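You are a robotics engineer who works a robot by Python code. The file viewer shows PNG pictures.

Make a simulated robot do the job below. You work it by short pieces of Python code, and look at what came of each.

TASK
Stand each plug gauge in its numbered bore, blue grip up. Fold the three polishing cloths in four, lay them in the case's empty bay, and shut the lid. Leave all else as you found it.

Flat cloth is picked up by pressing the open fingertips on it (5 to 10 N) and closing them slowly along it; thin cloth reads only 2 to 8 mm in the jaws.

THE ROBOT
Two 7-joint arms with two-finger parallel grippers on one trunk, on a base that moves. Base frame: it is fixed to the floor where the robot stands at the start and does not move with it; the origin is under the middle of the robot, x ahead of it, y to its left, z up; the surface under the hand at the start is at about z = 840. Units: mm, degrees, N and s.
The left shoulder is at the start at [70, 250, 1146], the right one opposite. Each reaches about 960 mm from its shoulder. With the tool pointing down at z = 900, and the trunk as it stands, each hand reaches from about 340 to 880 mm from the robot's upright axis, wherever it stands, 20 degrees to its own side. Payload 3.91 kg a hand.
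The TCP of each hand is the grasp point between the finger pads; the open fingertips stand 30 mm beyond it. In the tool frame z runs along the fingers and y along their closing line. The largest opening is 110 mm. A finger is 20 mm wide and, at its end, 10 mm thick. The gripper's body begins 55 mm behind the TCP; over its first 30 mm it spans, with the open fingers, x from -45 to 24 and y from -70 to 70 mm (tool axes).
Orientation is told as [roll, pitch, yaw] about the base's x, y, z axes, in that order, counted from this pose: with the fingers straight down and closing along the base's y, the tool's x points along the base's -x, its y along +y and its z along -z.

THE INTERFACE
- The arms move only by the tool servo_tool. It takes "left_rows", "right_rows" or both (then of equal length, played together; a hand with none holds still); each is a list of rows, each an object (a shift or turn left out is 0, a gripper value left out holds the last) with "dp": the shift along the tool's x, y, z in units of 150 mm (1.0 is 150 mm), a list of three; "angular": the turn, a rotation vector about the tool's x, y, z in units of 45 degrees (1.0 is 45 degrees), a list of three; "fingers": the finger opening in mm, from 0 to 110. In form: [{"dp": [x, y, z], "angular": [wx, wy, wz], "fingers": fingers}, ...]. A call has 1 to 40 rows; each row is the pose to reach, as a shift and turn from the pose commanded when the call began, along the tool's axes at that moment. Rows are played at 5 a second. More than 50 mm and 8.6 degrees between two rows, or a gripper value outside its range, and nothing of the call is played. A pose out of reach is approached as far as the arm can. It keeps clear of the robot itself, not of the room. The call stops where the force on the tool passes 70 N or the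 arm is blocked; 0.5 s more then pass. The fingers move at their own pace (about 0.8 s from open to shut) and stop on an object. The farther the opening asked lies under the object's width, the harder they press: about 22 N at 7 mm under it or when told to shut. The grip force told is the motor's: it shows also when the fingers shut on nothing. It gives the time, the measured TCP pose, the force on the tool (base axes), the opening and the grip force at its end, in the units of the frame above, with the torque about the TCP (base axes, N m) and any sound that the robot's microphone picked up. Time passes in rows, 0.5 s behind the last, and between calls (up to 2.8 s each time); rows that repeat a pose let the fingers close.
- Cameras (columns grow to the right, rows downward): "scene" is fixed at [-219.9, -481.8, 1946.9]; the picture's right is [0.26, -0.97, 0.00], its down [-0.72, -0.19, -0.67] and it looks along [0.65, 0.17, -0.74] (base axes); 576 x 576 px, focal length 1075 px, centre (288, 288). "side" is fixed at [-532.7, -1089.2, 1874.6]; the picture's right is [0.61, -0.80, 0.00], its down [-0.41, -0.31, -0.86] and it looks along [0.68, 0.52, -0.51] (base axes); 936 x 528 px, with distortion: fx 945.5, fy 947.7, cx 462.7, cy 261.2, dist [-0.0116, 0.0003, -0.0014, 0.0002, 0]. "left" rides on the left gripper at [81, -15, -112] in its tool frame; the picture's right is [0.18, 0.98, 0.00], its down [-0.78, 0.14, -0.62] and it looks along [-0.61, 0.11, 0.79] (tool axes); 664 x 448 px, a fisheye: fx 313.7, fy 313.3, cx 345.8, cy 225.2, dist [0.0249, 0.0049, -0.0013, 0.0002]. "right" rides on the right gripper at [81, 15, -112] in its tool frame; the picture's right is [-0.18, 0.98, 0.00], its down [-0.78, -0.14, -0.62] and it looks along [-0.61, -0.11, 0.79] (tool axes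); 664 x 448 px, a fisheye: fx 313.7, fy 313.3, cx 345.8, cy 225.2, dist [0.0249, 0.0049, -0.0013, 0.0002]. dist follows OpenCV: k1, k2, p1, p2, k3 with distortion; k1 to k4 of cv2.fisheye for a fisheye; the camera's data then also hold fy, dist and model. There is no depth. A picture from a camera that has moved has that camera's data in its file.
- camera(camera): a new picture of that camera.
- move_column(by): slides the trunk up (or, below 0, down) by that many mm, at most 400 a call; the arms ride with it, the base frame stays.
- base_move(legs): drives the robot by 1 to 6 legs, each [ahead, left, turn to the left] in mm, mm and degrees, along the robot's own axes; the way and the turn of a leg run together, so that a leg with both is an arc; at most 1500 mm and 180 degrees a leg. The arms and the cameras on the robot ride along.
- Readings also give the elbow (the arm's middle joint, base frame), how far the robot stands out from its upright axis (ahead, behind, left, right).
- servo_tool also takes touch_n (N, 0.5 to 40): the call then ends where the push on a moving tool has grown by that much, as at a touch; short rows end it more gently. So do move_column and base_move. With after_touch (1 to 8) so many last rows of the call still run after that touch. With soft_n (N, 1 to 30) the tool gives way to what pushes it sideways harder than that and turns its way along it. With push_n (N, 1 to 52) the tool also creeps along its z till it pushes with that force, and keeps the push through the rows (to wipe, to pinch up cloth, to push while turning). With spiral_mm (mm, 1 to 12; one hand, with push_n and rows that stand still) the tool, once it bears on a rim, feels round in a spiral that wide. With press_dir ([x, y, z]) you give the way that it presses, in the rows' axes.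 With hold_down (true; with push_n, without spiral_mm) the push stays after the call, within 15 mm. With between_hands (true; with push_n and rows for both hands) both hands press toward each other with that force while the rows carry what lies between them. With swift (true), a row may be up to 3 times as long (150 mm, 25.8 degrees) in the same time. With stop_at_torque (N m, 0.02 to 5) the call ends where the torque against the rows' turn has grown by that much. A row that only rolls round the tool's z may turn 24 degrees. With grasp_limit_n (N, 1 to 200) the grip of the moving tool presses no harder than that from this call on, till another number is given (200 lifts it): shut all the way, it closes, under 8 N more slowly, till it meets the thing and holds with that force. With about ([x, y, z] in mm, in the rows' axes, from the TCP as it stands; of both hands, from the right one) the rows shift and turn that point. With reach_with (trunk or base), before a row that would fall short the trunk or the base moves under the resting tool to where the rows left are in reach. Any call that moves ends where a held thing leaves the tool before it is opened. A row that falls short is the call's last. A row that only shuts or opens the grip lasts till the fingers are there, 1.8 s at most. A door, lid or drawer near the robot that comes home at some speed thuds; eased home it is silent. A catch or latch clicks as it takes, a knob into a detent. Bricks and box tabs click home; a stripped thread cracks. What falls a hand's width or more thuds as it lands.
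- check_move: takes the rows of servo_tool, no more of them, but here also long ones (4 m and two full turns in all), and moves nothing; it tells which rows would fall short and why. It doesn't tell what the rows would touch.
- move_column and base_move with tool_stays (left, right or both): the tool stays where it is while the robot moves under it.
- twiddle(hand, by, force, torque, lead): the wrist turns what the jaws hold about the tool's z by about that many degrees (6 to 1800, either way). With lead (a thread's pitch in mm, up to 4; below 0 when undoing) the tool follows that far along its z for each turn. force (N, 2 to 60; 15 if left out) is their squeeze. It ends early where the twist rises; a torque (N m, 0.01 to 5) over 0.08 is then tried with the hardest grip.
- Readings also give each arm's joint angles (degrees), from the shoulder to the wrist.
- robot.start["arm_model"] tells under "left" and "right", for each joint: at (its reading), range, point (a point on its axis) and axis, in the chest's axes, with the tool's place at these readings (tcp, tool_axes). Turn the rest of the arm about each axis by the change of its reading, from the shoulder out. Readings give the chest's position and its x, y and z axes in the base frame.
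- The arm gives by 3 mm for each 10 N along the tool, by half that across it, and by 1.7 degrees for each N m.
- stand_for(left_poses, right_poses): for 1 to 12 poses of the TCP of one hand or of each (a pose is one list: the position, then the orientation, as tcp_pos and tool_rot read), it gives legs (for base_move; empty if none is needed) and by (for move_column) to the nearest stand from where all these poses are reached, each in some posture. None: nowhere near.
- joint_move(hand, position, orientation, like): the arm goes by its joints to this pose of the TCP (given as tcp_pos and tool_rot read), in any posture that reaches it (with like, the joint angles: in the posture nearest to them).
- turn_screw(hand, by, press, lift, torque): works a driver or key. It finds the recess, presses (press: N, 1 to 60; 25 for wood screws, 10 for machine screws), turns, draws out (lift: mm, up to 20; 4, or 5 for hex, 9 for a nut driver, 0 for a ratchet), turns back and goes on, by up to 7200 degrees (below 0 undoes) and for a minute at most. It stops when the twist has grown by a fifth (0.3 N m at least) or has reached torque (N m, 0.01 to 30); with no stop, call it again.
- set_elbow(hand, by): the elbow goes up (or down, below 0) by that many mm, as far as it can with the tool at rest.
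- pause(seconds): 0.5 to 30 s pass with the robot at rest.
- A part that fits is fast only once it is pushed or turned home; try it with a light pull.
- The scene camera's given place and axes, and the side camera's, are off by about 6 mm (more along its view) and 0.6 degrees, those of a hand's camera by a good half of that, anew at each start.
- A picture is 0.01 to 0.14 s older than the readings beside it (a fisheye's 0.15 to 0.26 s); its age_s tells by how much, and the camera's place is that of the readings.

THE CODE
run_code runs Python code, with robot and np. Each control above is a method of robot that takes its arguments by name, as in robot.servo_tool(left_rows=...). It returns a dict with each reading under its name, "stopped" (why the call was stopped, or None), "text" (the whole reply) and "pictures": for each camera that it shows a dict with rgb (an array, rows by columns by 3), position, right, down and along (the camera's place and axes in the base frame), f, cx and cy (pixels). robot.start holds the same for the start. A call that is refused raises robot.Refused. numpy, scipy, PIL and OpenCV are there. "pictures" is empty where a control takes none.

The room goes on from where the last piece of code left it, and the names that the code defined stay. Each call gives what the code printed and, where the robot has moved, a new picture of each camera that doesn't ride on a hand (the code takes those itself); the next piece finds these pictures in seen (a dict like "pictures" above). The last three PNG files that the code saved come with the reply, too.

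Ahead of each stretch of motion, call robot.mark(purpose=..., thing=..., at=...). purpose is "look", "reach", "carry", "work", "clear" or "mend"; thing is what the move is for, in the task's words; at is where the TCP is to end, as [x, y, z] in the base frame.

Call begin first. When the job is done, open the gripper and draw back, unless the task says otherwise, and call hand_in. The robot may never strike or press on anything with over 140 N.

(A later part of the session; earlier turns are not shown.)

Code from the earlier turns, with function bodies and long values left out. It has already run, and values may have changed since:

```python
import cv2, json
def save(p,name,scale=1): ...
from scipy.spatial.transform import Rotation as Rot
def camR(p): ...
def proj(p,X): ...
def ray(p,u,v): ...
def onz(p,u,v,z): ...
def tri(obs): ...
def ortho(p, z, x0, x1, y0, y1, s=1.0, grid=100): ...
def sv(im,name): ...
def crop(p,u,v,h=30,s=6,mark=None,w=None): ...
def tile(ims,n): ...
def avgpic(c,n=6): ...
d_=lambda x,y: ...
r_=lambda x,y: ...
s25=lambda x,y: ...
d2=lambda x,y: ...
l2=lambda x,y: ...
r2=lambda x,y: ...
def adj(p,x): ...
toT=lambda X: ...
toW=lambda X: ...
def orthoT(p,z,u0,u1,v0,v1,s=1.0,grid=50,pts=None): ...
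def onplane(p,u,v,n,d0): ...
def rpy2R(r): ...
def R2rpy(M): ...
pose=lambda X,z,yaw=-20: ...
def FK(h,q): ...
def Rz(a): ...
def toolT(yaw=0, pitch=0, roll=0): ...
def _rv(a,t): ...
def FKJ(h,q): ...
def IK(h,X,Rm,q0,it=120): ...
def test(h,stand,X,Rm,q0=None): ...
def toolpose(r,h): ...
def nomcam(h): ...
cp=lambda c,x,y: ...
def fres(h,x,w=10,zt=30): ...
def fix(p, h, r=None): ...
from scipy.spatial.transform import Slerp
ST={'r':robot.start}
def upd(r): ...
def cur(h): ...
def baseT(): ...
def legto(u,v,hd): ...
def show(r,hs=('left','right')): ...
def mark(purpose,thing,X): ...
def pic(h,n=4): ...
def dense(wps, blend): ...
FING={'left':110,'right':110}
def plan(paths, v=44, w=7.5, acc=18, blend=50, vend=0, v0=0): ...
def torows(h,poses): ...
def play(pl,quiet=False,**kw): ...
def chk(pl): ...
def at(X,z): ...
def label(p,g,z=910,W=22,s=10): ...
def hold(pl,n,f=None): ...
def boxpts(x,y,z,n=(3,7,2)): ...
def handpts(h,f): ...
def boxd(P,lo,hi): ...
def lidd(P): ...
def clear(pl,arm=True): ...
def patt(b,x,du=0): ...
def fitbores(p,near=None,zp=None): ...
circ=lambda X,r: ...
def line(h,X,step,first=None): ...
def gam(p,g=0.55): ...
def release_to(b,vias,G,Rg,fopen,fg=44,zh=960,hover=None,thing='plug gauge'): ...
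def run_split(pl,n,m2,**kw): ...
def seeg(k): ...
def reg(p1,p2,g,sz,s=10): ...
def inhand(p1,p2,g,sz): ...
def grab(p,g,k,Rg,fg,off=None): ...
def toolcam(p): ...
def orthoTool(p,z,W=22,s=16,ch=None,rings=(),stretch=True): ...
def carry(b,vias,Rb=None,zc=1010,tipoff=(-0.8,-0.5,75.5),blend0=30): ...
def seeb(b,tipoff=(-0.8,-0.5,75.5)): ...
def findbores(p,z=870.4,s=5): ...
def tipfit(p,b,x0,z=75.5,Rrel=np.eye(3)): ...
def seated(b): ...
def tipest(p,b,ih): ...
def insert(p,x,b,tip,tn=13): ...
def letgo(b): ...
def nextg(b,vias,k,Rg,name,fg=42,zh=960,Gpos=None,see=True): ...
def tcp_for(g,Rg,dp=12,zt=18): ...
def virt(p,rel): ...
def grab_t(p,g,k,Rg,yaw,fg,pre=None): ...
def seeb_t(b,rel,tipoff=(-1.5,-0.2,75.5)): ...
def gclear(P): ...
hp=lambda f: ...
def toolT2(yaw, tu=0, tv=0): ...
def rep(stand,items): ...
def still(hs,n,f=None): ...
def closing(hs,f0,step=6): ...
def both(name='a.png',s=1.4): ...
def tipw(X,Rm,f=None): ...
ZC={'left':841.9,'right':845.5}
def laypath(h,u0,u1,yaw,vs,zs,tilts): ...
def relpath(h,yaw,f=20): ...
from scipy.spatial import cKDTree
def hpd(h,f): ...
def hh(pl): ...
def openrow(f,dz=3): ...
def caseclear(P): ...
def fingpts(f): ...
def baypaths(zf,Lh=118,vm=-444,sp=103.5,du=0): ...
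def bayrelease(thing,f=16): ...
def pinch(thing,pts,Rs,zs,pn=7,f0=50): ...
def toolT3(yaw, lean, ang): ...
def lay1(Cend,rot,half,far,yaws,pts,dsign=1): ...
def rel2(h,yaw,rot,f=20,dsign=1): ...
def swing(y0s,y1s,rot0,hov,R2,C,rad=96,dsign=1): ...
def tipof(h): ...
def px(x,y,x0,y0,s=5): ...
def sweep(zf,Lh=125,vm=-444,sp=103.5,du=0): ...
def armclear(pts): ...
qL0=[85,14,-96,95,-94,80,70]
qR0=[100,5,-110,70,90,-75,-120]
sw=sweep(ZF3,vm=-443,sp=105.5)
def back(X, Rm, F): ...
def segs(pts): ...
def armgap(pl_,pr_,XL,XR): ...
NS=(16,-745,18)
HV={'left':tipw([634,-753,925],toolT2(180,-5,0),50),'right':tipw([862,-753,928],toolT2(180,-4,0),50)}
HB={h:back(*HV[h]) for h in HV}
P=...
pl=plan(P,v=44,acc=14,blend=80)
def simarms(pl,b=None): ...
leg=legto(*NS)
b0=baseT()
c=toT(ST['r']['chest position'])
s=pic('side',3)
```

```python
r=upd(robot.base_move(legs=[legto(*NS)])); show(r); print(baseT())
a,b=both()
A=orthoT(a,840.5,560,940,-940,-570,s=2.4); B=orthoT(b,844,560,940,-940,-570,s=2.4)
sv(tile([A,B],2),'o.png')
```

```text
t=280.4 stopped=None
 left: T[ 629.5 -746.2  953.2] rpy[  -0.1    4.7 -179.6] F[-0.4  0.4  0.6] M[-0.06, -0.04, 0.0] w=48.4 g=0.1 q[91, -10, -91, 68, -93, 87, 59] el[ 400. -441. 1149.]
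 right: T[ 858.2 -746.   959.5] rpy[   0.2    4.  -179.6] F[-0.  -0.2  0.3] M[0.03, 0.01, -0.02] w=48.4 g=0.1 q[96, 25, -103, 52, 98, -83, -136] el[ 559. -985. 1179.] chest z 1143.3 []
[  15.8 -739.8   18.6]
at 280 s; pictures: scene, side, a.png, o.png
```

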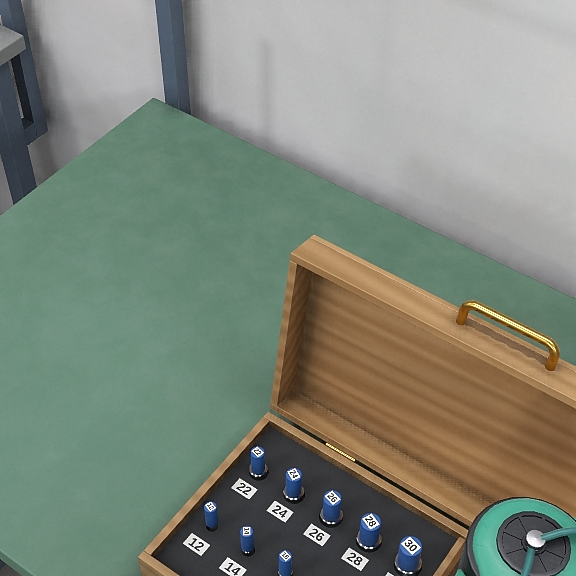

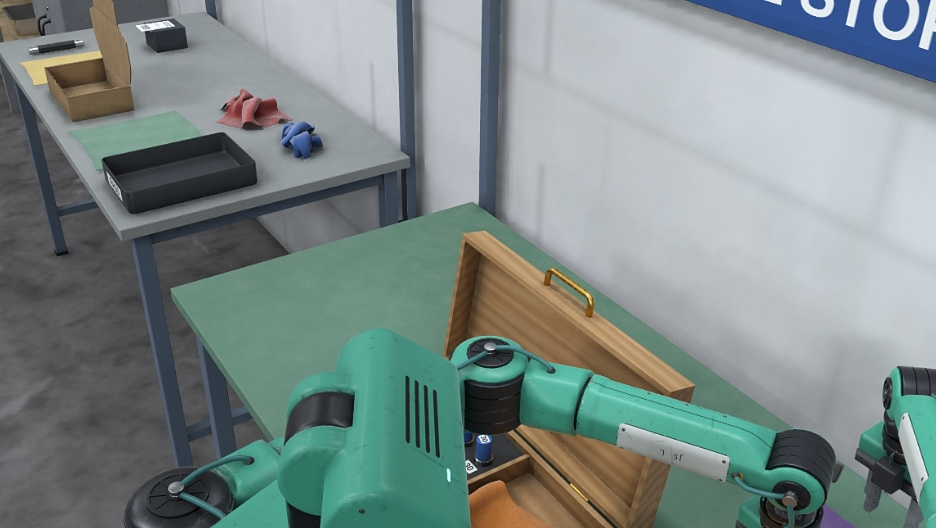

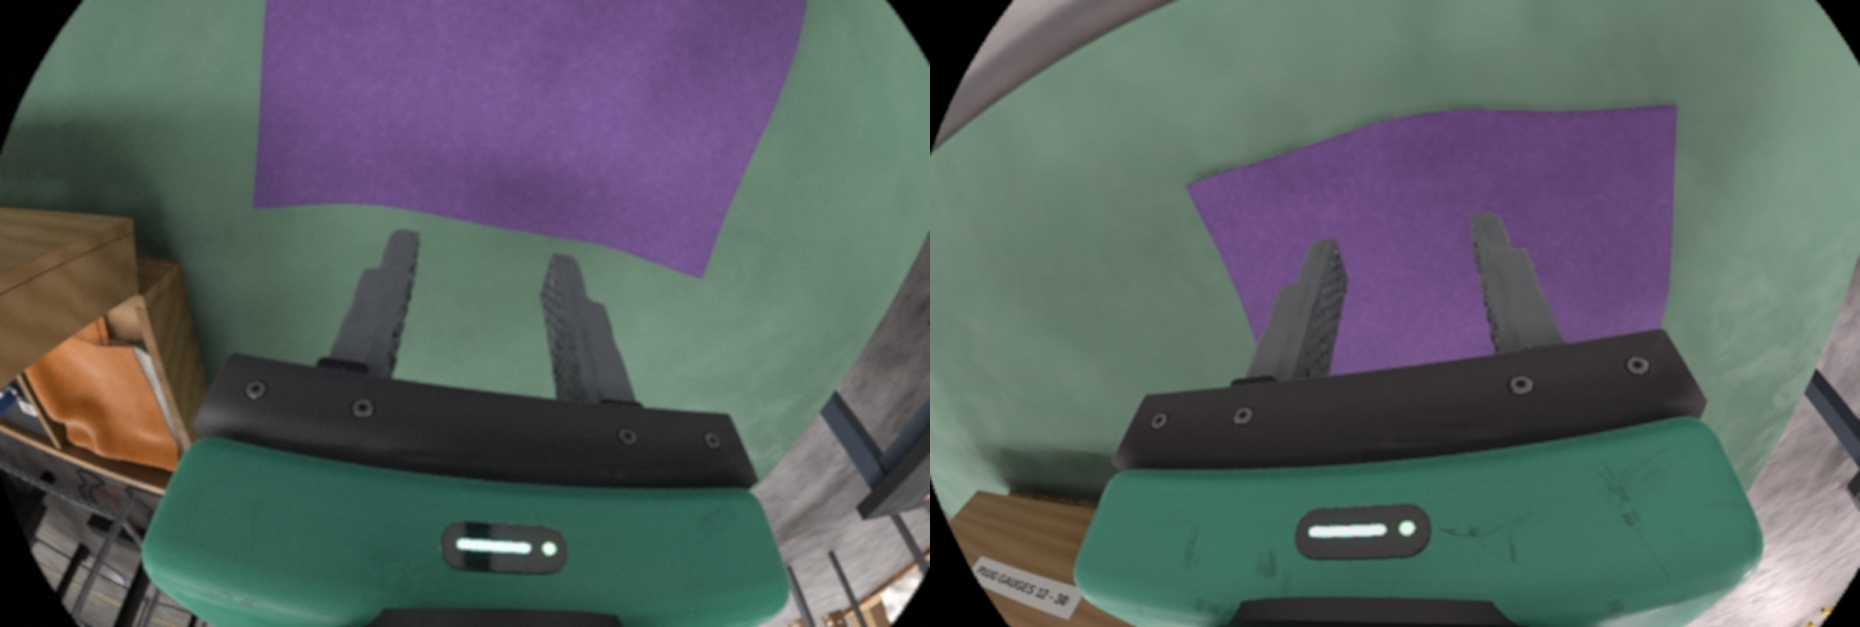

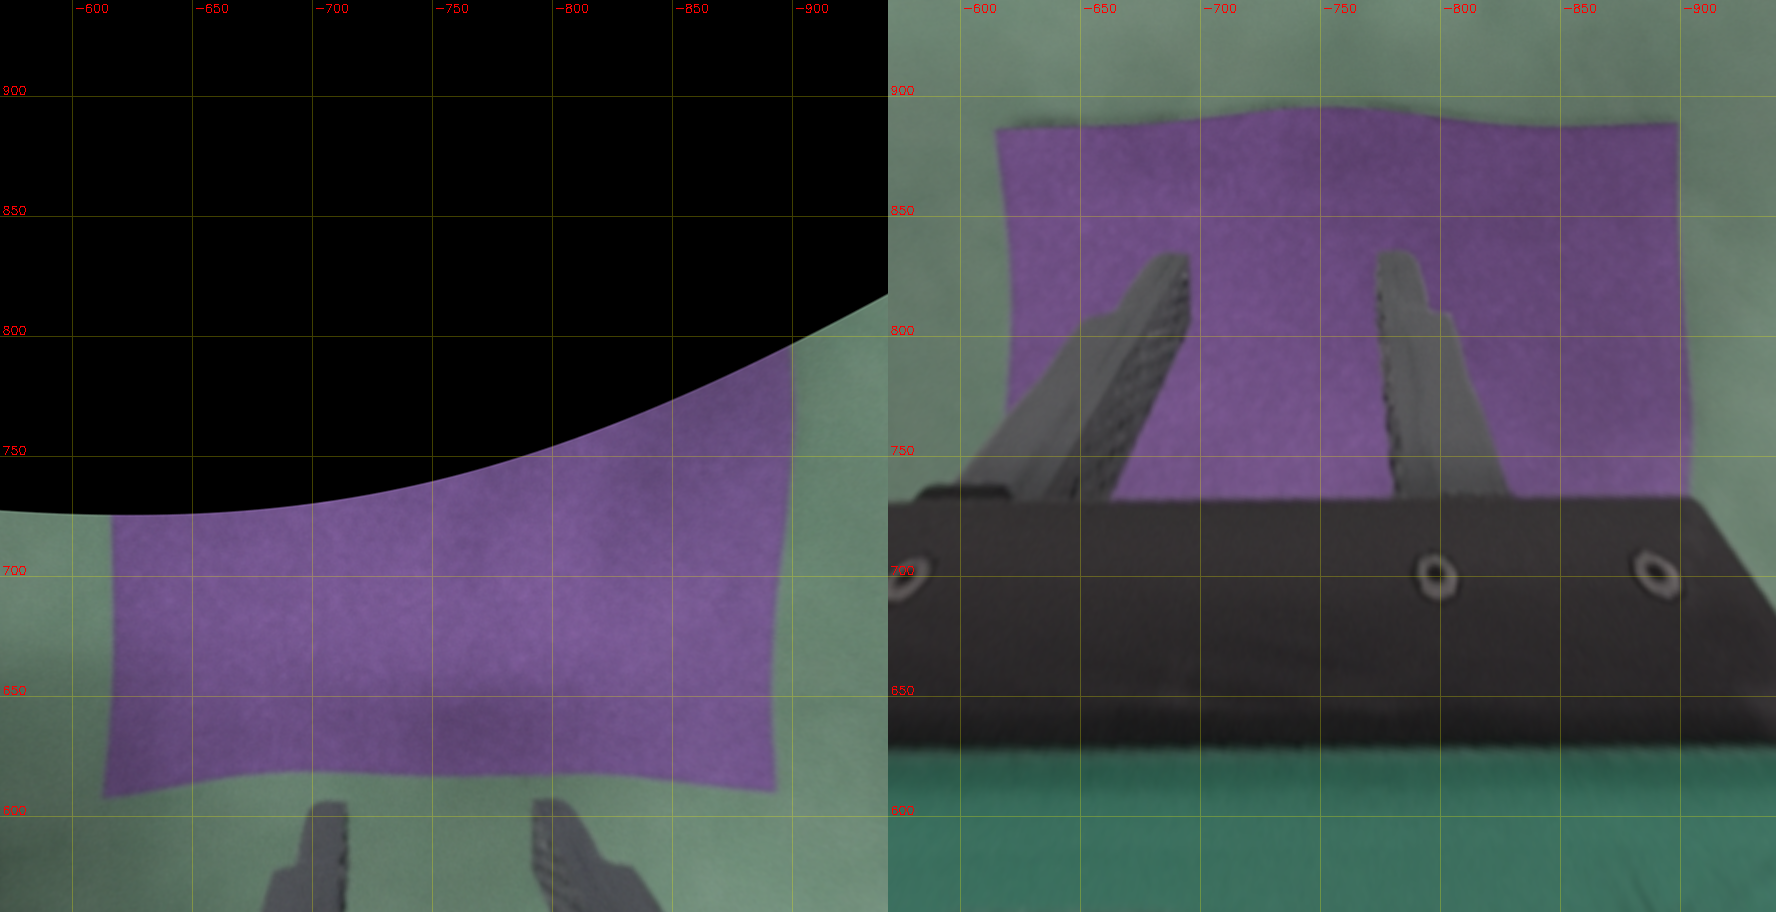

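```python
R1={'left':toolT2(180,-4,0),'right':toolT2(180,-4,0)}
pts={'left':(637,-753),'right':(870,-756.5)}; zs={'left':846.5,'right':850}
pl=plan({h:[tipw([*pts[h],zs[h]],R1[h],50)] for h in ('left','right')},v=22)
clear(pl); o=simarms(pl); r=chk(pl); assert 'every row' in r['text']
mark('reach','purple polishing cloth',pl['left'][-1][0])
r=pinch('purple polishing cloth',pts,R1,zs,pn=7)
a,b=both()
```

```text
clearance hand/arm/joint margin {'left': (116, 49, 11), 'right': (197, 218, 32)}
arm-arm [148, 148, 147, 147, 146]
{'left': [85, -12, -96, 62, -95, 81, 57], 'right': [89, 24, -102, 46, 96, -77, -140]}
5 rows: every row is in reach
hand-hand [76, 77, 78, 78, 79]
t=282.9 stopped=None
 left: T[ 635.1 -753.   872.1] rpy[  0.    4.1 179.9] F[-0.9  0.6  7.3] M[0.01, 0.0, 0.01] w=48.6 g=0.1 q[84, -12, -95, 63, -97, 82, 57] el[ 399. -456. 1105.]
 right: T[ 868.3 -756.5  879.3] rpy[ -0.3   4.2 179.9] F[-0.6 -1.1  6. ] M[0.12, 0.04, -0.01] w=48.4 g=0.1 q[89, 24, -104, 47, 96, -76, -139] el[ 561. -979. 1136.] chest z 1143.8 ["left joints allow a turn about the tool's z of: [220.0, -110.0]", "right joints allow a turn about the tool's z of: [310.0, -30.0]"]
t=290.3 stopped=None
 left: T[ 635.7 -753.6  872.2] rpy[ -0.1   4.  179.8] F[0.8 1.1 7. ] M[-0.12, -0.06, -0.01] w=4.7 g=4.9 q[84, -12, -95, 63, -97, 82, 57] el[ 399. -458. 1105.]
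 right: T[ 868.2 -755.9  879.6] rpy[   0.     4.3 -179.7] F[-0.7  1.1  7. ] M[0.06, -0.03, -0.01] w=4.3 g=4.5 q[89, 24, -103, 47, 96, -76, -139] el[ 560. -978. 1135.] chest z 1143.6 ["left joints allow a turn about the tool's z of: [220.0, -110.0]", "right joints allow a turn about the tool's z of: [310.0, -30.0]"]
at 290 s; pictures: scene, side, a.png
```

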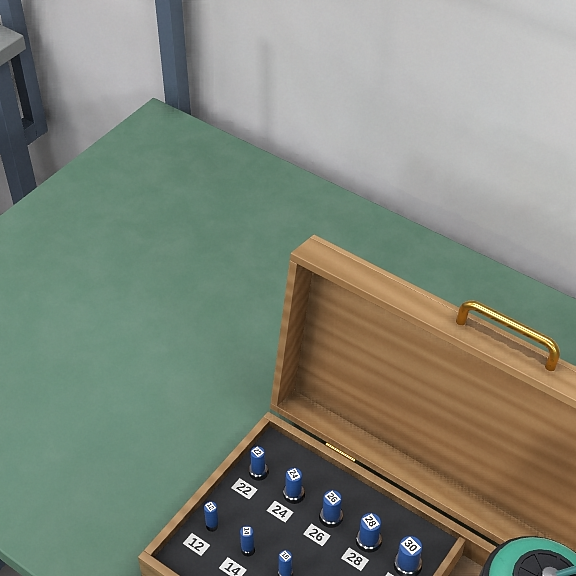

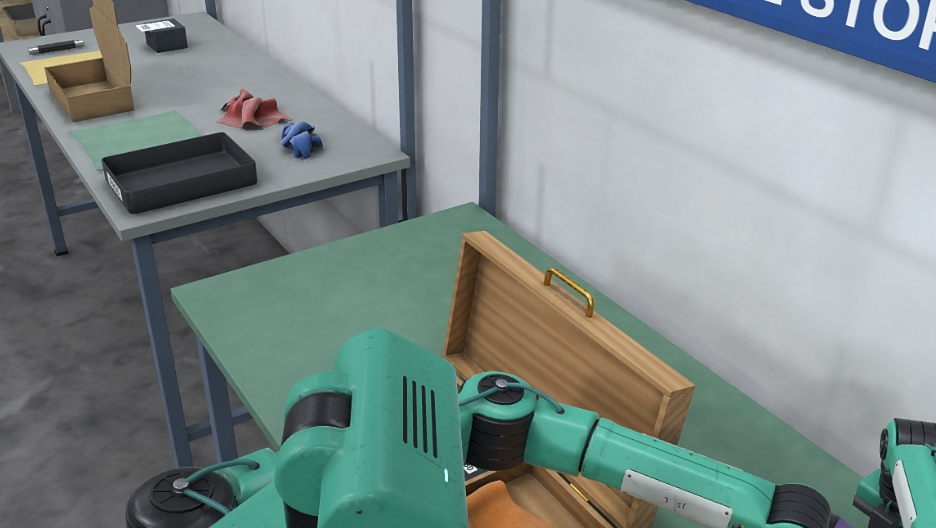

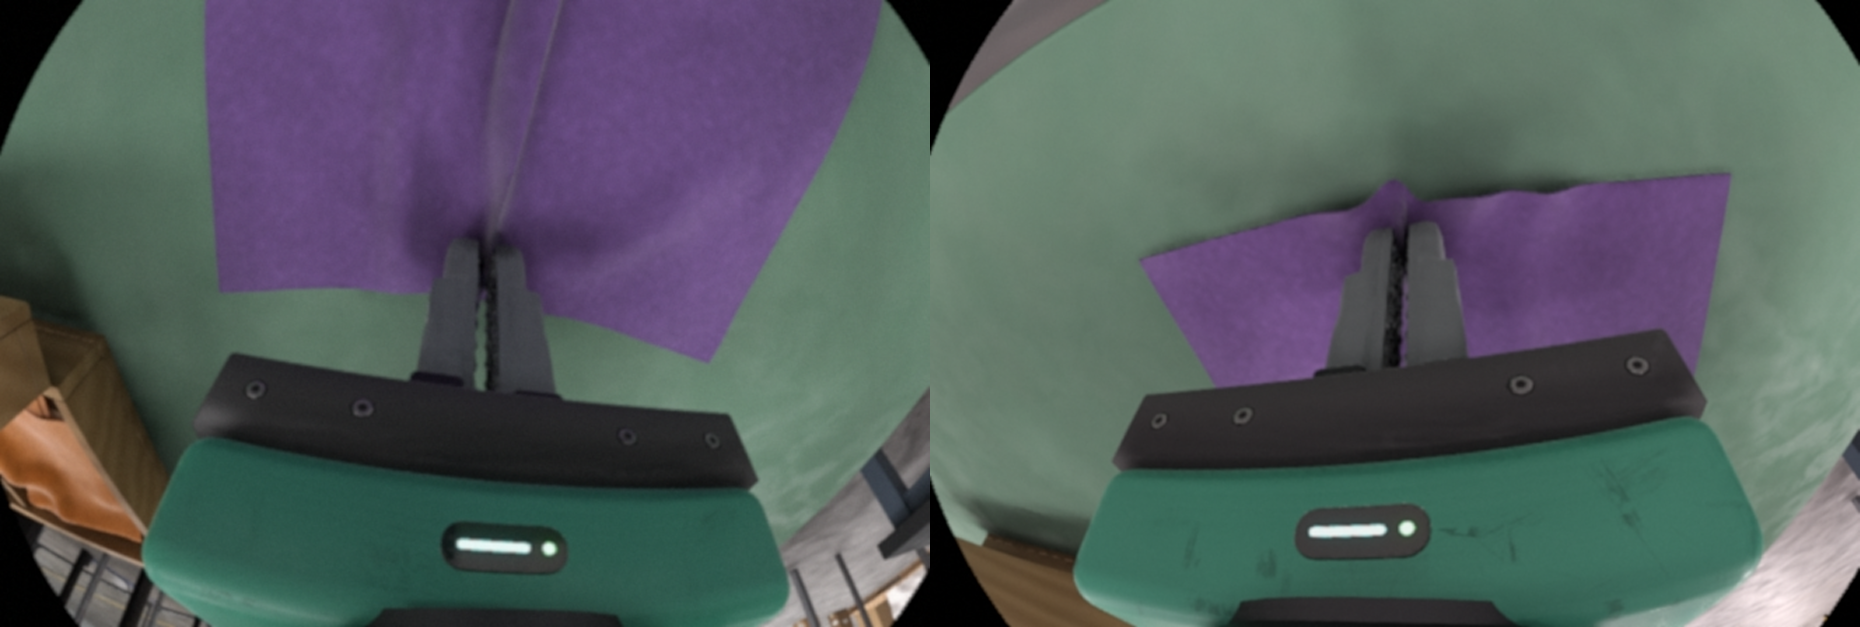

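```python
tl,tr=tipof('left'),tipof('right'); half=np.linalg.norm((tr-tl)[:2])/2; print(tl,tr,half)
bq=baseT(); st=(bq[0],bq[1],bq[2],-3)
LP=[(138,146,9),(124,120,12),(55,50,21),(0,11,24)]
def evalposes(seq,qL,qR):
    out=[]
    for PL,PR in seq:
        qL,el,ml,pl_=test('left',st,PL[0],PL[1],qL); qR,er,mr,pr_=test('right',st,PR[0],PR[1],qR)
        hc=min(lidd(handpts(h,10)@P_[1].T+P_[0]).min() for h,P_ in (('left',PL),('right',PR)))
        out.append((max(el,er),ml,mr,min(armclear(pl_),armclear(pr_),hc),armgap(pl_,pr_,PL[0],PR[0])))
    return np.array(out),qL,qR
for ds in (-1,1):
  for uc,vc,rot in ((520,-740,-12),(540,-760,-12),(520,-740,-20),(540,-780,-20),(500,-720,-20),(520,-790,-10)):
    d=Rz(rot)@[0,1,0]; C=np.array([uc,vc,0.]); CE=(C+ds*52*d)[:2]
    w=lay1(CE,rot,half-0.3,'right',{'left':180,'right':180},LP,ds)
    o1,qL,qR=evalposes(list(zip(w['left'],w['right'])),ST['r']['left_joint angles'],ST['r']['right_joint angles'])
    p2=(tipw(C+52*d+[0,0,843],toolT3(270+rot,4,rot+90)),tipw(C-52*d+[0,0,847],toolT3(90+rot,4,rot-90)))
    o2,qL2,qR2=evalposes([p2],np.r_[qL[:6],150],np.r_[qR[:6],0])
    print(ds,(uc,vc,rot),'lay err',round(o1[:,0].max()),'mL,mR,lid,gap',np.round(o1[:,1:].min(0)),'pinch2',np.round(o2[0]),np.round(qL).astype(int),np.round(qR).astype(int))
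```

```text
[ 637.8 -753.6  842.3] [ 870.4 -755.8  849.7] 116.32366015746112
-1 (520, -740, -12) lay err 0 mL,mR,lid,gap [  4.  31.  61. 226.] pinch2 [  0.  27.  18.  30. 117.] [  93  -19 -105   97  -91   97   85] [  84   65  -96  113   88  -57 -103]
-1 (540, -760, -12) lay err 0 mL,mR,lid,gap [  2.  34.  81. 221.] pinch2 [  0.  23.  20.  41. 117.] [  91  -21 -104   91  -92   99   81] [  84   66  -96  110   91  -57 -108]
-1 (520, -740, -20) lay err 0 mL,mR,lid,gap [  7.  26.  76. 232.] pinch2 [  0.  26.  17.  28. 117.] [  94  -16 -106  102  -94   96   80] [ 84  68 -97 118  83 -56 -91]
-1 (540, -780, -20) lay err 0 mL,mR,lid,gap [  2.  30. 112. 228.] pinch2 [  0.  20.  18.  56. 117.] [  91  -21 -104   93  -95   99   76] [  84   72  -97  114   87  -56 -100]
-1 (500, -720, -20) lay err 0 mL,mR,lid,gap [  9.  23.  56. 232.] pinch2 [  0.  30.  15.  20. 117.] [  96  -14 -107  108  -93   94   83] [ 84  66 -98 121  80 -56 -85]
-1 (520, -790, -10) lay err 24 mL,mR,lid,gap [  0.  31. 107. 210.] pinch2 [  0.  21.  16.  76. 117.] [  88  -23 -103   88  -93  102   85] [  84   71  -96  113   92  -57 -112]
1 (520, -740, -12) lay err 0 mL,mR,lid,gap [ 20.  24.  10. 229.] pinch2 [  0.  27.  18.  30. 117.] [ 84  23 -98 113 -86  62  57] [  99   21 -118   82  102  -91  -93]
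1 (540, -760, -12) lay err 0 mL,mR,lid,gap [ 17.  24.  36. 225.] pinch2 [  0.  23.  20.  41. 117.] [ 84  19 -97 109 -85  63  57] [  99   23 -118   80  101  -91  -96]
1 (520, -740, -20) lay err 0 mL,mR,lid,gap [ 22.  24.  38. 232.] pinch2 [  0.  26.  17.  28. 117.] [ 85  23 -98 109 -81  65  44] [  99   23 -118   82  104  -91  -88]
1 (540, -780, -20) lay err 0 mL,mR,lid,gap [ 16.  22.  56. 230.] pinch2 [  0.  19.  18.  57. 117.] [ 84  16 -97 104 -81  65  46] [  99   28 -118   82  102  -92  -92]
1 (500, -720, -20) lay err 0 mL,mR,lid,gap [ 25.  24.  10. 232.] pinch2 [  0.  29.  15.  20. 117.] [ 85  26 -98 114 -82  65  45] [  99   21 -118   83  105  -91  -85]
1 (520, -790, -10) lay err 0 mL,mR,lid,gap [ 12.  23.  55. 223.] pinch2 [  0.  20.  16.  76. 117.] [ 83  15 -97 112 -90  62  66] [ 100   27 -118   88   99  -91  -94]
at 290 s; pictures: none, as the robot has not moved
```

```python
ROT=-17; d=Rz(ROT)@[0,1,0]; C=np.array([517,-757,0.]); CE=(C-52*d)[:2]
ZCs=dict(ZC); ZC={'left':841.9,'right':847}
LP=[(138,146,7),(124,120,11),(55,50,19),(0,11,22)]
w=lay1(CE,ROT,half-0.3,'right',{'left':180,'right':180},LP,-1)
FING['left']=FING['right']=1.0
P={}
for h in ('left','right'):
    t0=tipof(h)
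    P[h]=[tipw(t0+[-12,0,135],cur(h)[1],1.0)]
# rigid mid pose
c0=(tipof('left')+tipof('right'))/2; tips1={h:w[h][0][0]+30*w[h][0][1][:,2] for h in w}; c1=(tips1['left']+tips1['right'])/2
cm=(c0+c1)/2+[0,-12,0]; cm[2]=c1[2]+10
for h,s in (('left',-1),('right',1)):
    X=cm+s*(half-0.3)*(Rz(ROT/2)@[1,0,0])+[0,0,s*3]
    P[h]+=[tipw(X,Slerp([0,1],Rot.from_matrix([cur(h)[1],w[h][0][1]]))(0.5).as_matrix(),1.0),(w[h][0][0],w[h][0][1],1.0)]
pl=plan(P,v=27,acc=8,blend=45)
clear(pl); hh(pl); o=simarms(pl); r=chk(pl)
print([round(float(np.linalg.norm((x[0]+30*x[1][:,2]-y[0]-30*y[1][:,2])[:2])),1) for x,y in zip(pl['left'],pl['right'])])
full=plan({h:P[h]+[(x[0],x[1],1.0) for x in w[h][1:]] for h in P},v=27,acc=8,blend=30); r=chk(full); clear(full)
```

```text
clearance hand/arm/joint margin {'left': (95, 50, 10), 'right': (83, 148, 29)}
hand-hand [78, 78, 78, 78, 78, 78, 78, 77, 77, 77, 77, 77, 77, 78, 78, 78]
arm-arm [145, 146, 147, 148, 148, 154, 167, 182, 196, 207, 217, 224, 229, 231, 232, 232]
{'left': [112, 10, -101, 112, -75, 82, 63], 'right': [107, 40, -103, 98, 102, -79, -88]}
16 rows: every row is in reach
[232.6, 232.6, 232.6, 232.6, 232.7, 232.6, 232.4, 231.8, 231.5, 231.5, 231.3, 231.4, 231.5, 231.7, 231.9, 232.0]
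24 rows: every row is in reach
clearance hand/arm/joint margin {'left': (95, 50, 5), 'right': (90, 152, 27)}
at 290 s; pictures: scene, side
```

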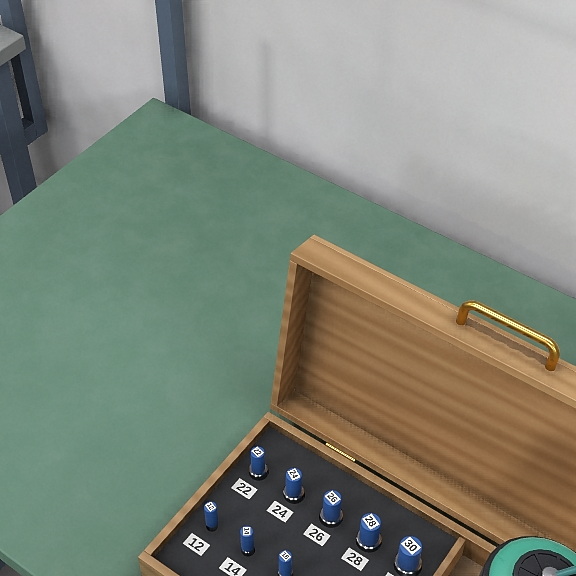

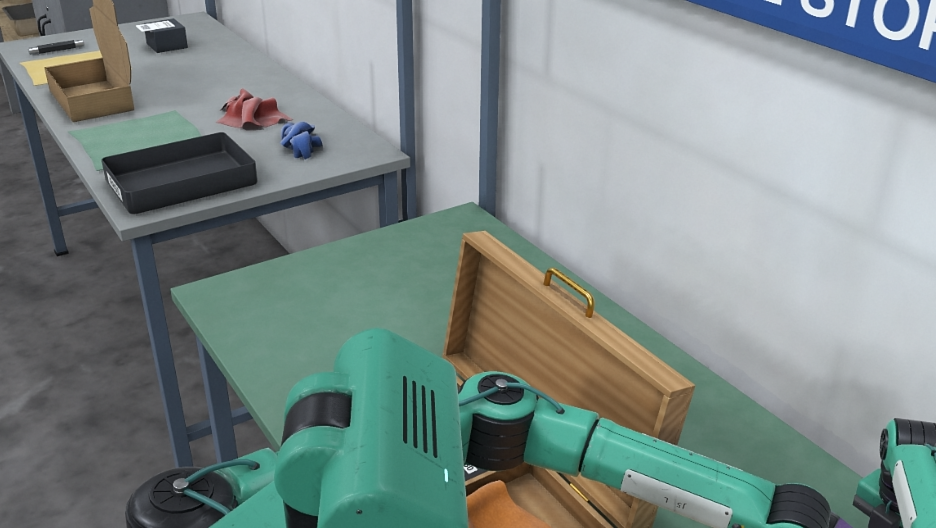

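```python
mark('work','purple polishing cloth',pl['left'][-1][0])
r=play(pl)
a,b=both()
```

```text
t=294.1 stopped=None
 left: T[ 429.5 -644.3 1014.2] rpy[ -6.8  -0.1 163.1] F[-0.2  0.6  0.4] M[-0.09, -0.04, 0.03] w=2.5 g=22.4 q[97, 11, -87, 113, -85, 98, 66] el[ 355. -302. 1194.]
 right: T[ 652.5 -712.1 1020. ] rpy[ -6.9  -0.3 162.8] F[-0.1  0.1  0.2] M[-0.03, 0.01, 0.0] w=2.2 g=22.0 q[104, 40, -100, 98, 100, -81, -87] el[  531. -1088.  1219.] chest z 1144.0 ["left joints allow a turn about the tool's z of: [230.0, -150.0]", "right joints allow a turn about the tool's z of: [270.0, -80.0]"]
at 294 s; pictures: scene, side, a.png
```

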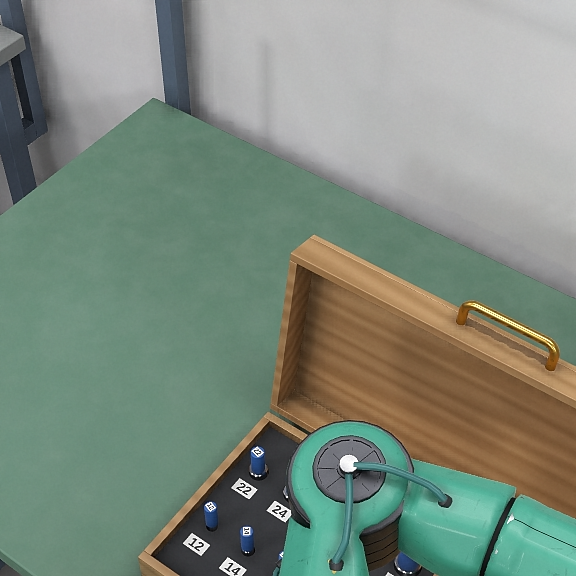

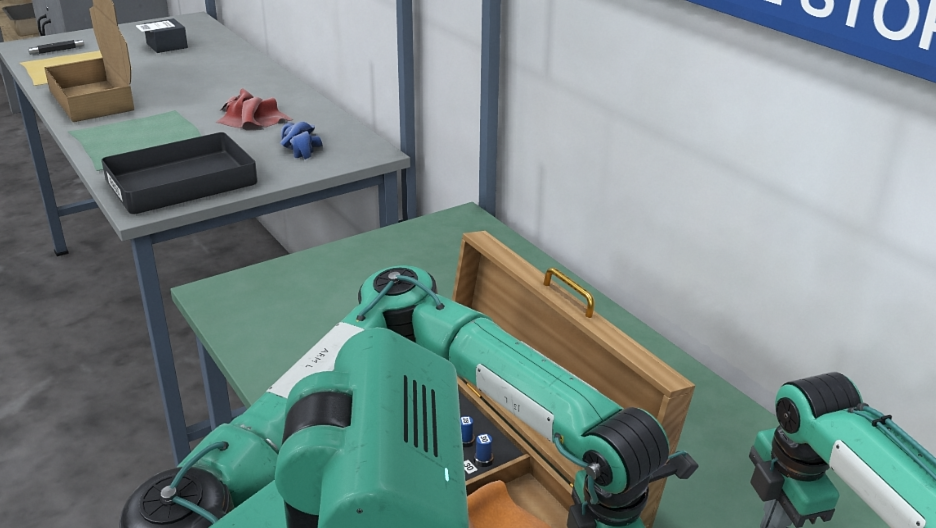

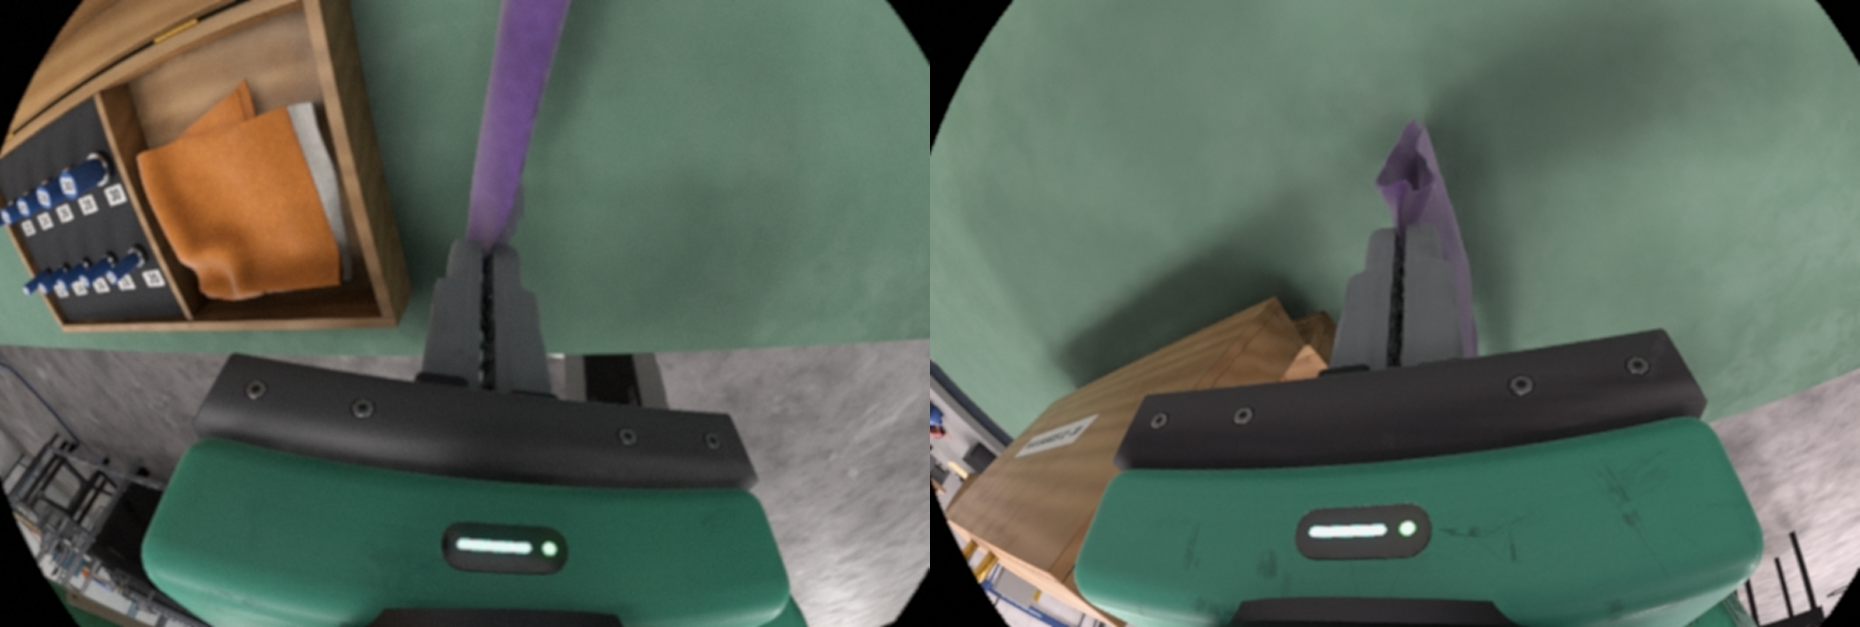

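```python
pl=plan({h:[(x[0],x[1],1.0) for x in w[h][1:]] for h in w},v=22,acc=8,blend=30)
clear(pl); r=chk(pl); assert 'every row' in r['text']
mark('work','purple polishing cloth',w['left'][-1][0])
r=play(pl)
a,b=both()
A=orthoT(a,842,330,730,-900,-590,s=2.4); B=orthoT(b,846,330,730,-900,-590,s=2.4)
sv(tile([A,B],2),'o.png')
```

```text
clearance hand/arm/joint margin {'left': (123, 157, 5), 'right': (86, 149, 27)}
12 rows: every row is in reach
t=297.2 stopped=None
 left: T[ 388.4 -783.   880.3] rpy[-21.7   0.3 163.3] F[-0.1  0.8  1.1] M[-0.15, -0.01, -0.01] w=2.5 g=21.8 q[90, -17, -103, 101, -96, 99, 83] el[ 401. -489. 1141.]
 right: T[ 609.9 -851.5  885.2] rpy[-21.7  -0.1 162.8] F[-0.5 -0.1  0.8] M[-0.05, -0.02, -0.03] w=2.2 g=22.3 q[90, 68, -103, 118, 86, -57, -95] el[  435. -1247.  1141.] chest z 1143.9 ["left joints allow a turn about the tool's z of: [250.0, -90.0]", "right joints allow a turn about the tool's z of: [260.0, -70.0]"]
at 297 s; pictures: scene, side, a.png, o.png
```

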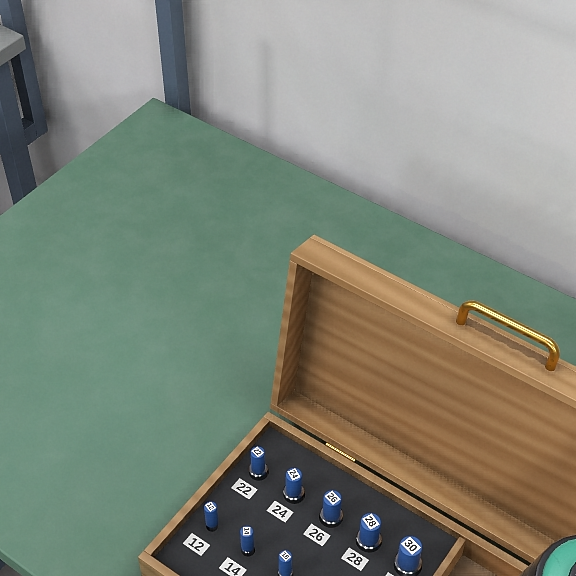

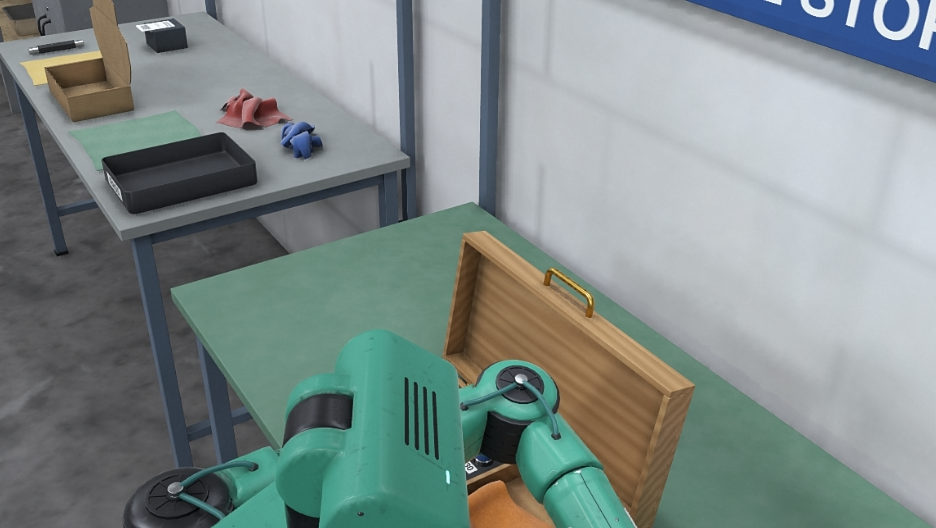

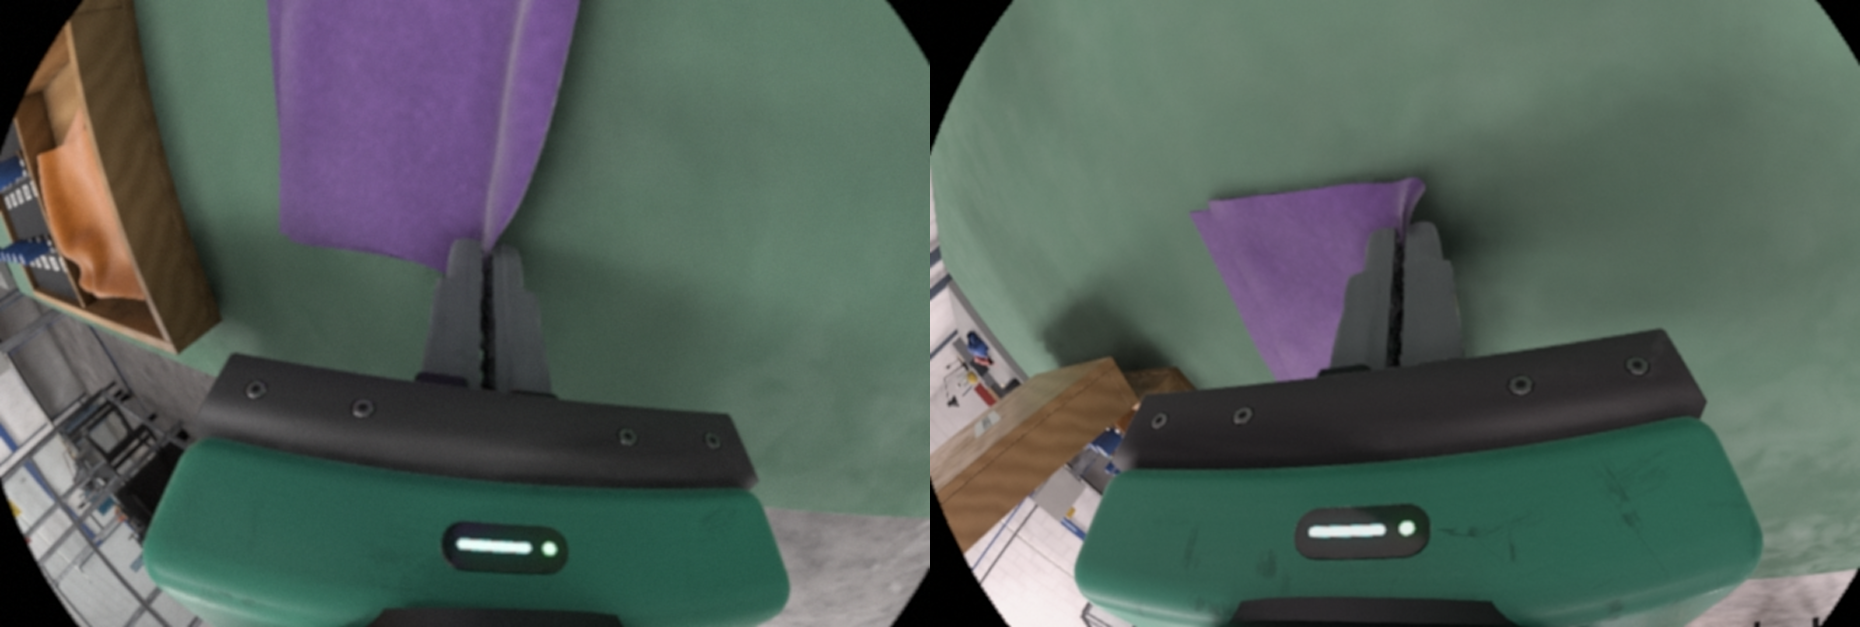

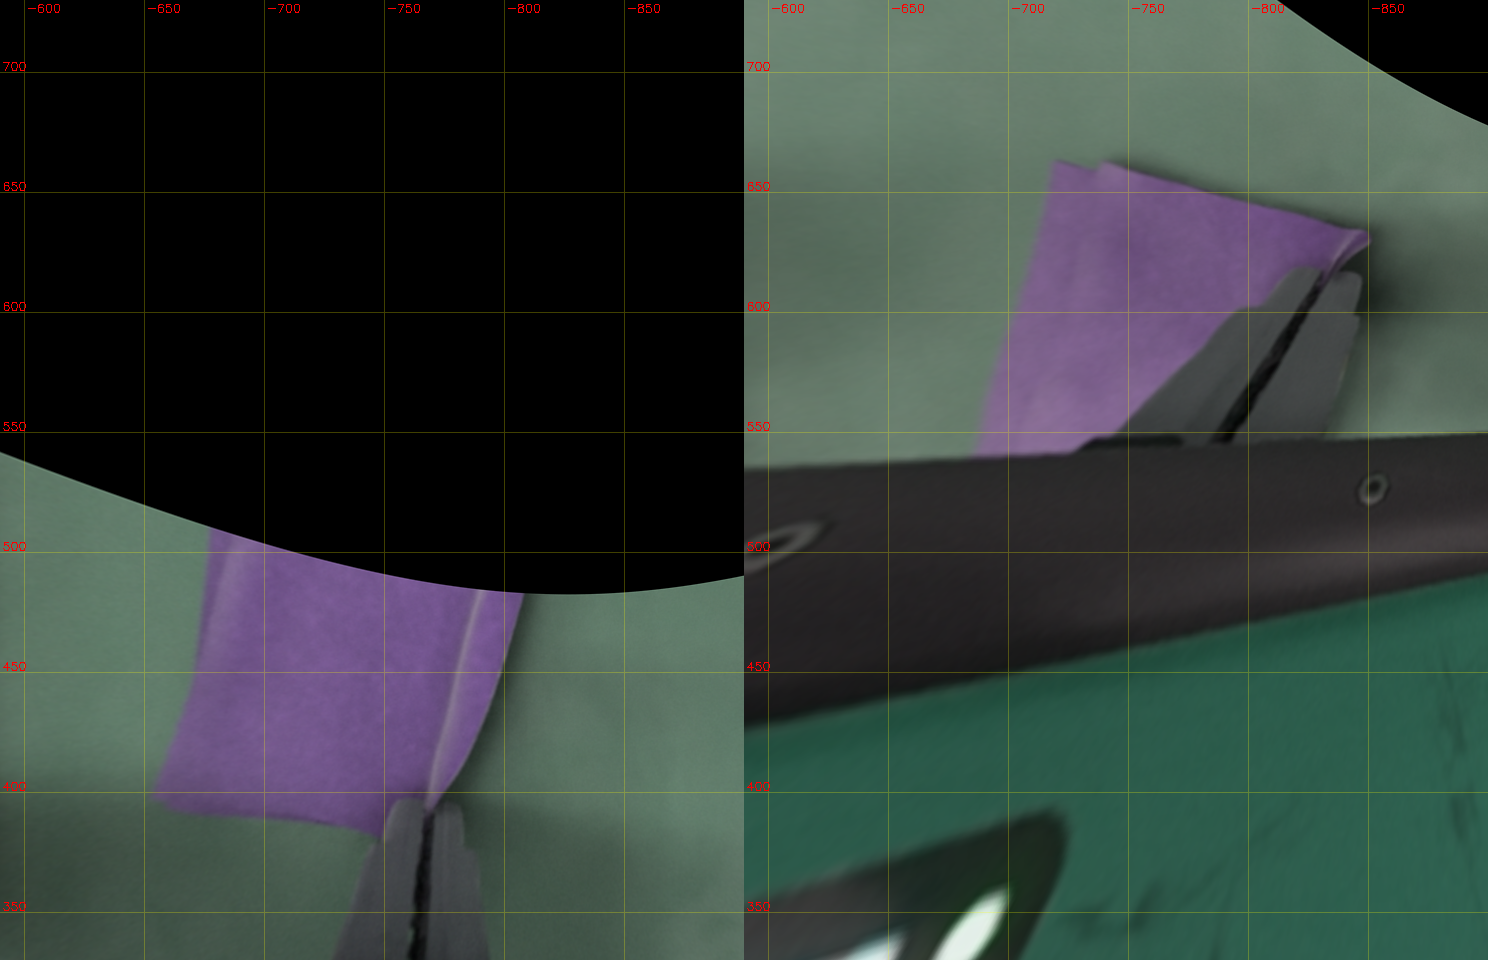

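```python
ROT=-14.5; d=Rz(ROT)@[0,1,0]; e=Rz(ROT)@[1,0,0]; C=np.array([511,-759,0.]); SP=102
R2={'left':toolT3(270+ROT,4,ROT+90),'right':toolT3(90+ROT,4,ROT-90)}
hov={'left':C+SP/2*d+[0,0,895],'right':C-SP/2*d+[0,0,899]}
def rel2(h,yaw,rot,f=20,dsign=1):
    t,Rm=cur(h); tip=t+30*Rm[:,2]; dd=dsign*(Rz(rot)@[0,1,0])
    return [tipw(tip-5*dd+[0,0,12],toolT3(yaw,19,rot+90*dsign),f),tipw(tip-12*dd+[0,0,42],toolT3(yaw,9,rot+90*dsign),f)]
Fsave=dict(FING); FING['left']=FING['right']=20
P={'left':rel2('left',163,-17,dsign=-1)+[tipw(C-88*e+42*d+[0,0,898],toolT3(205,2,150),36),tipw(hov['left'],R2['left'],58)],
   'right':rel2('right',163,-17,dsign=-1)+[tipw(C+68*e-72*d+[0,0,902],toolT3(118,4,-60),36),tipw(hov['right'],R2['right'],58)]}
pl=plan(P,v=40,acc=14,blend=[10,25,60]); FING.update(Fsave)
clear(pl); hh(pl); o=simarms(pl); r=chk(pl)
```

```text
clearance hand/arm/joint margin {'left': (55, 77, 7), 'right': (208, 238, 14)}
hand-hand [78, 78, 75, 67, 67, 72, 74, 65, 60, 54, 35, 21, 10, 6, 8, 15, 22, 24]
arm-arm [231, 231, 229, 220, 215, 209, 204, 198, 191, 182, 171, 158, 145, 132, 122, 117, 115, 115]
{'left': [95, 2, -101, 91, -82, 76, 144], 'right': [97, 57, -103, 130, 87, -78, 16]}
18 rows: every row is in reach
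at 297 s; pictures: scene, side
```

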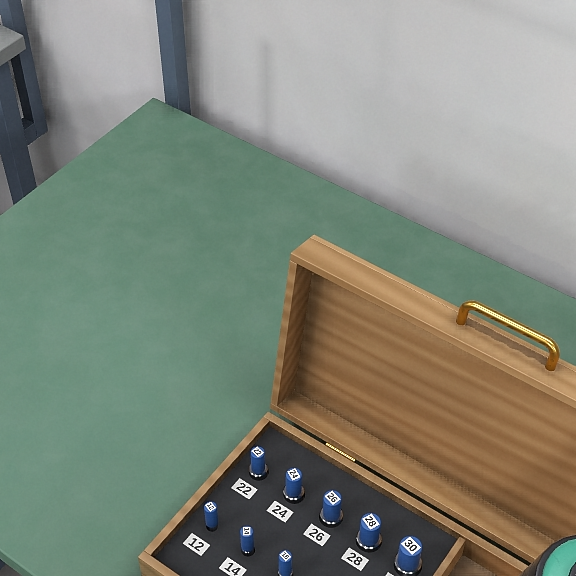

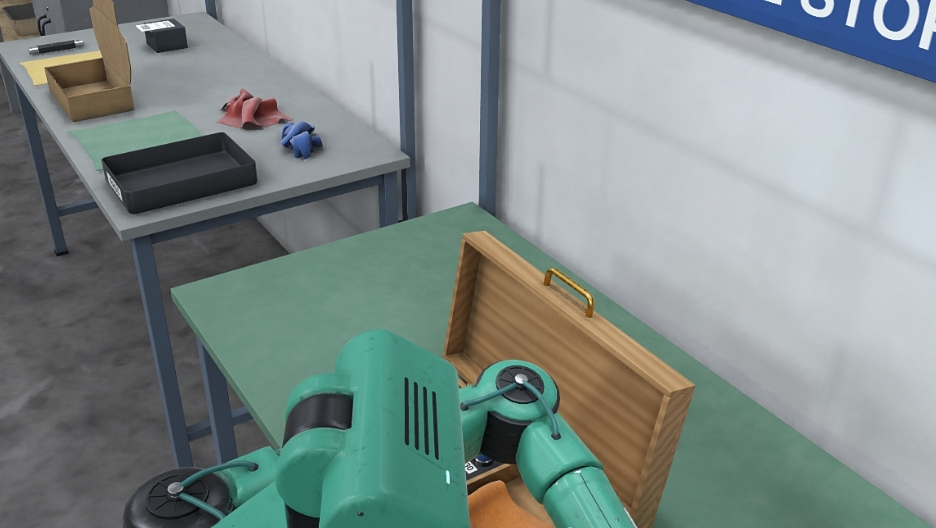

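```python
Fsave=dict(FING); FING['left']=FING['right']=20
P={'left':rel2('left',163,-17,dsign=-1)+[tipw(C-70*e+50*d+[0,0,898],toolT3(232,3,110),40),tipw(hov['left'],R2['left'],58)],
   'right':rel2('right',163,-17,dsign=-1)+[tipw(C+52*e-78*d+[0,0,902],toolT3(98,4,-80),40),tipw(hov['right'],R2['right'],58)]}
pl=plan(P,v=40,acc=14,blend=[10,25,35]); FING.update(Fsave)
clear(pl); g=hh(pl); o=simarms(pl)
```

```text
clearance hand/arm/joint margin {'left': (55, 77, 7), 'right': (208, 238, 14)}
hand-hand [78, 78, 71, 62, 62, 68, 63, 55, 55, 49, 37, 31, 28, 22, 20, 23, 24]
arm-arm [231, 231, 225, 215, 208, 202, 196, 191, 187, 184, 181, 178, 167, 144, 124, 117, 115]
{'left': [96, 2, -101, 91, -82, 76, 144], 'right': [96, 57, -102, 130, 87, -79, 16]}
at 297 s; pictures: none, as the robot has not moved
```

```python
mark('clear','purple polishing cloth',pl['left'][3][0])
openrow(20)
mark('reach','purple polishing cloth',pl['left'][-1][0])
r=play(pl)
a,b=both()
A=orthoT(a,843,330,730,-900,-590,s=2.4); B=orthoT(b,847,330,730,-900,-590,s=2.4)
sv(tile([A,B],2),'o.png')
```

```text
t=301.9 stopped=None
 left: T[ 524.4 -708.1  924.8] rpy[  -0.1   -3.7 -104.9] F[-0.6  0.7  0.6] M[-0.1, -0.07, 0.01] w=56.5 g=0.1 q[85, 3, -88, 92, -93, 88, 145] el[ 379. -355. 1109.]
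 right: T[ 497.4 -810.1  929.2] rpy[ 0.1 -3.7 75.8] F[-0.1 -0.3  0.5] M[0.02, -0.0, -0.01] w=57.2 g=0.1 q[99, 56, -105, 131, 88, -78, 17] el[  486. -1189.  1177.] chest z 1142.4 ["left joints allow a turn about the tool's z of: [160.0, -30.0]", "right joints allow a turn about the tool's z of: [140.0, -160.0]"]
at 302 s; pictures: scene, side, a.png, o.png
```

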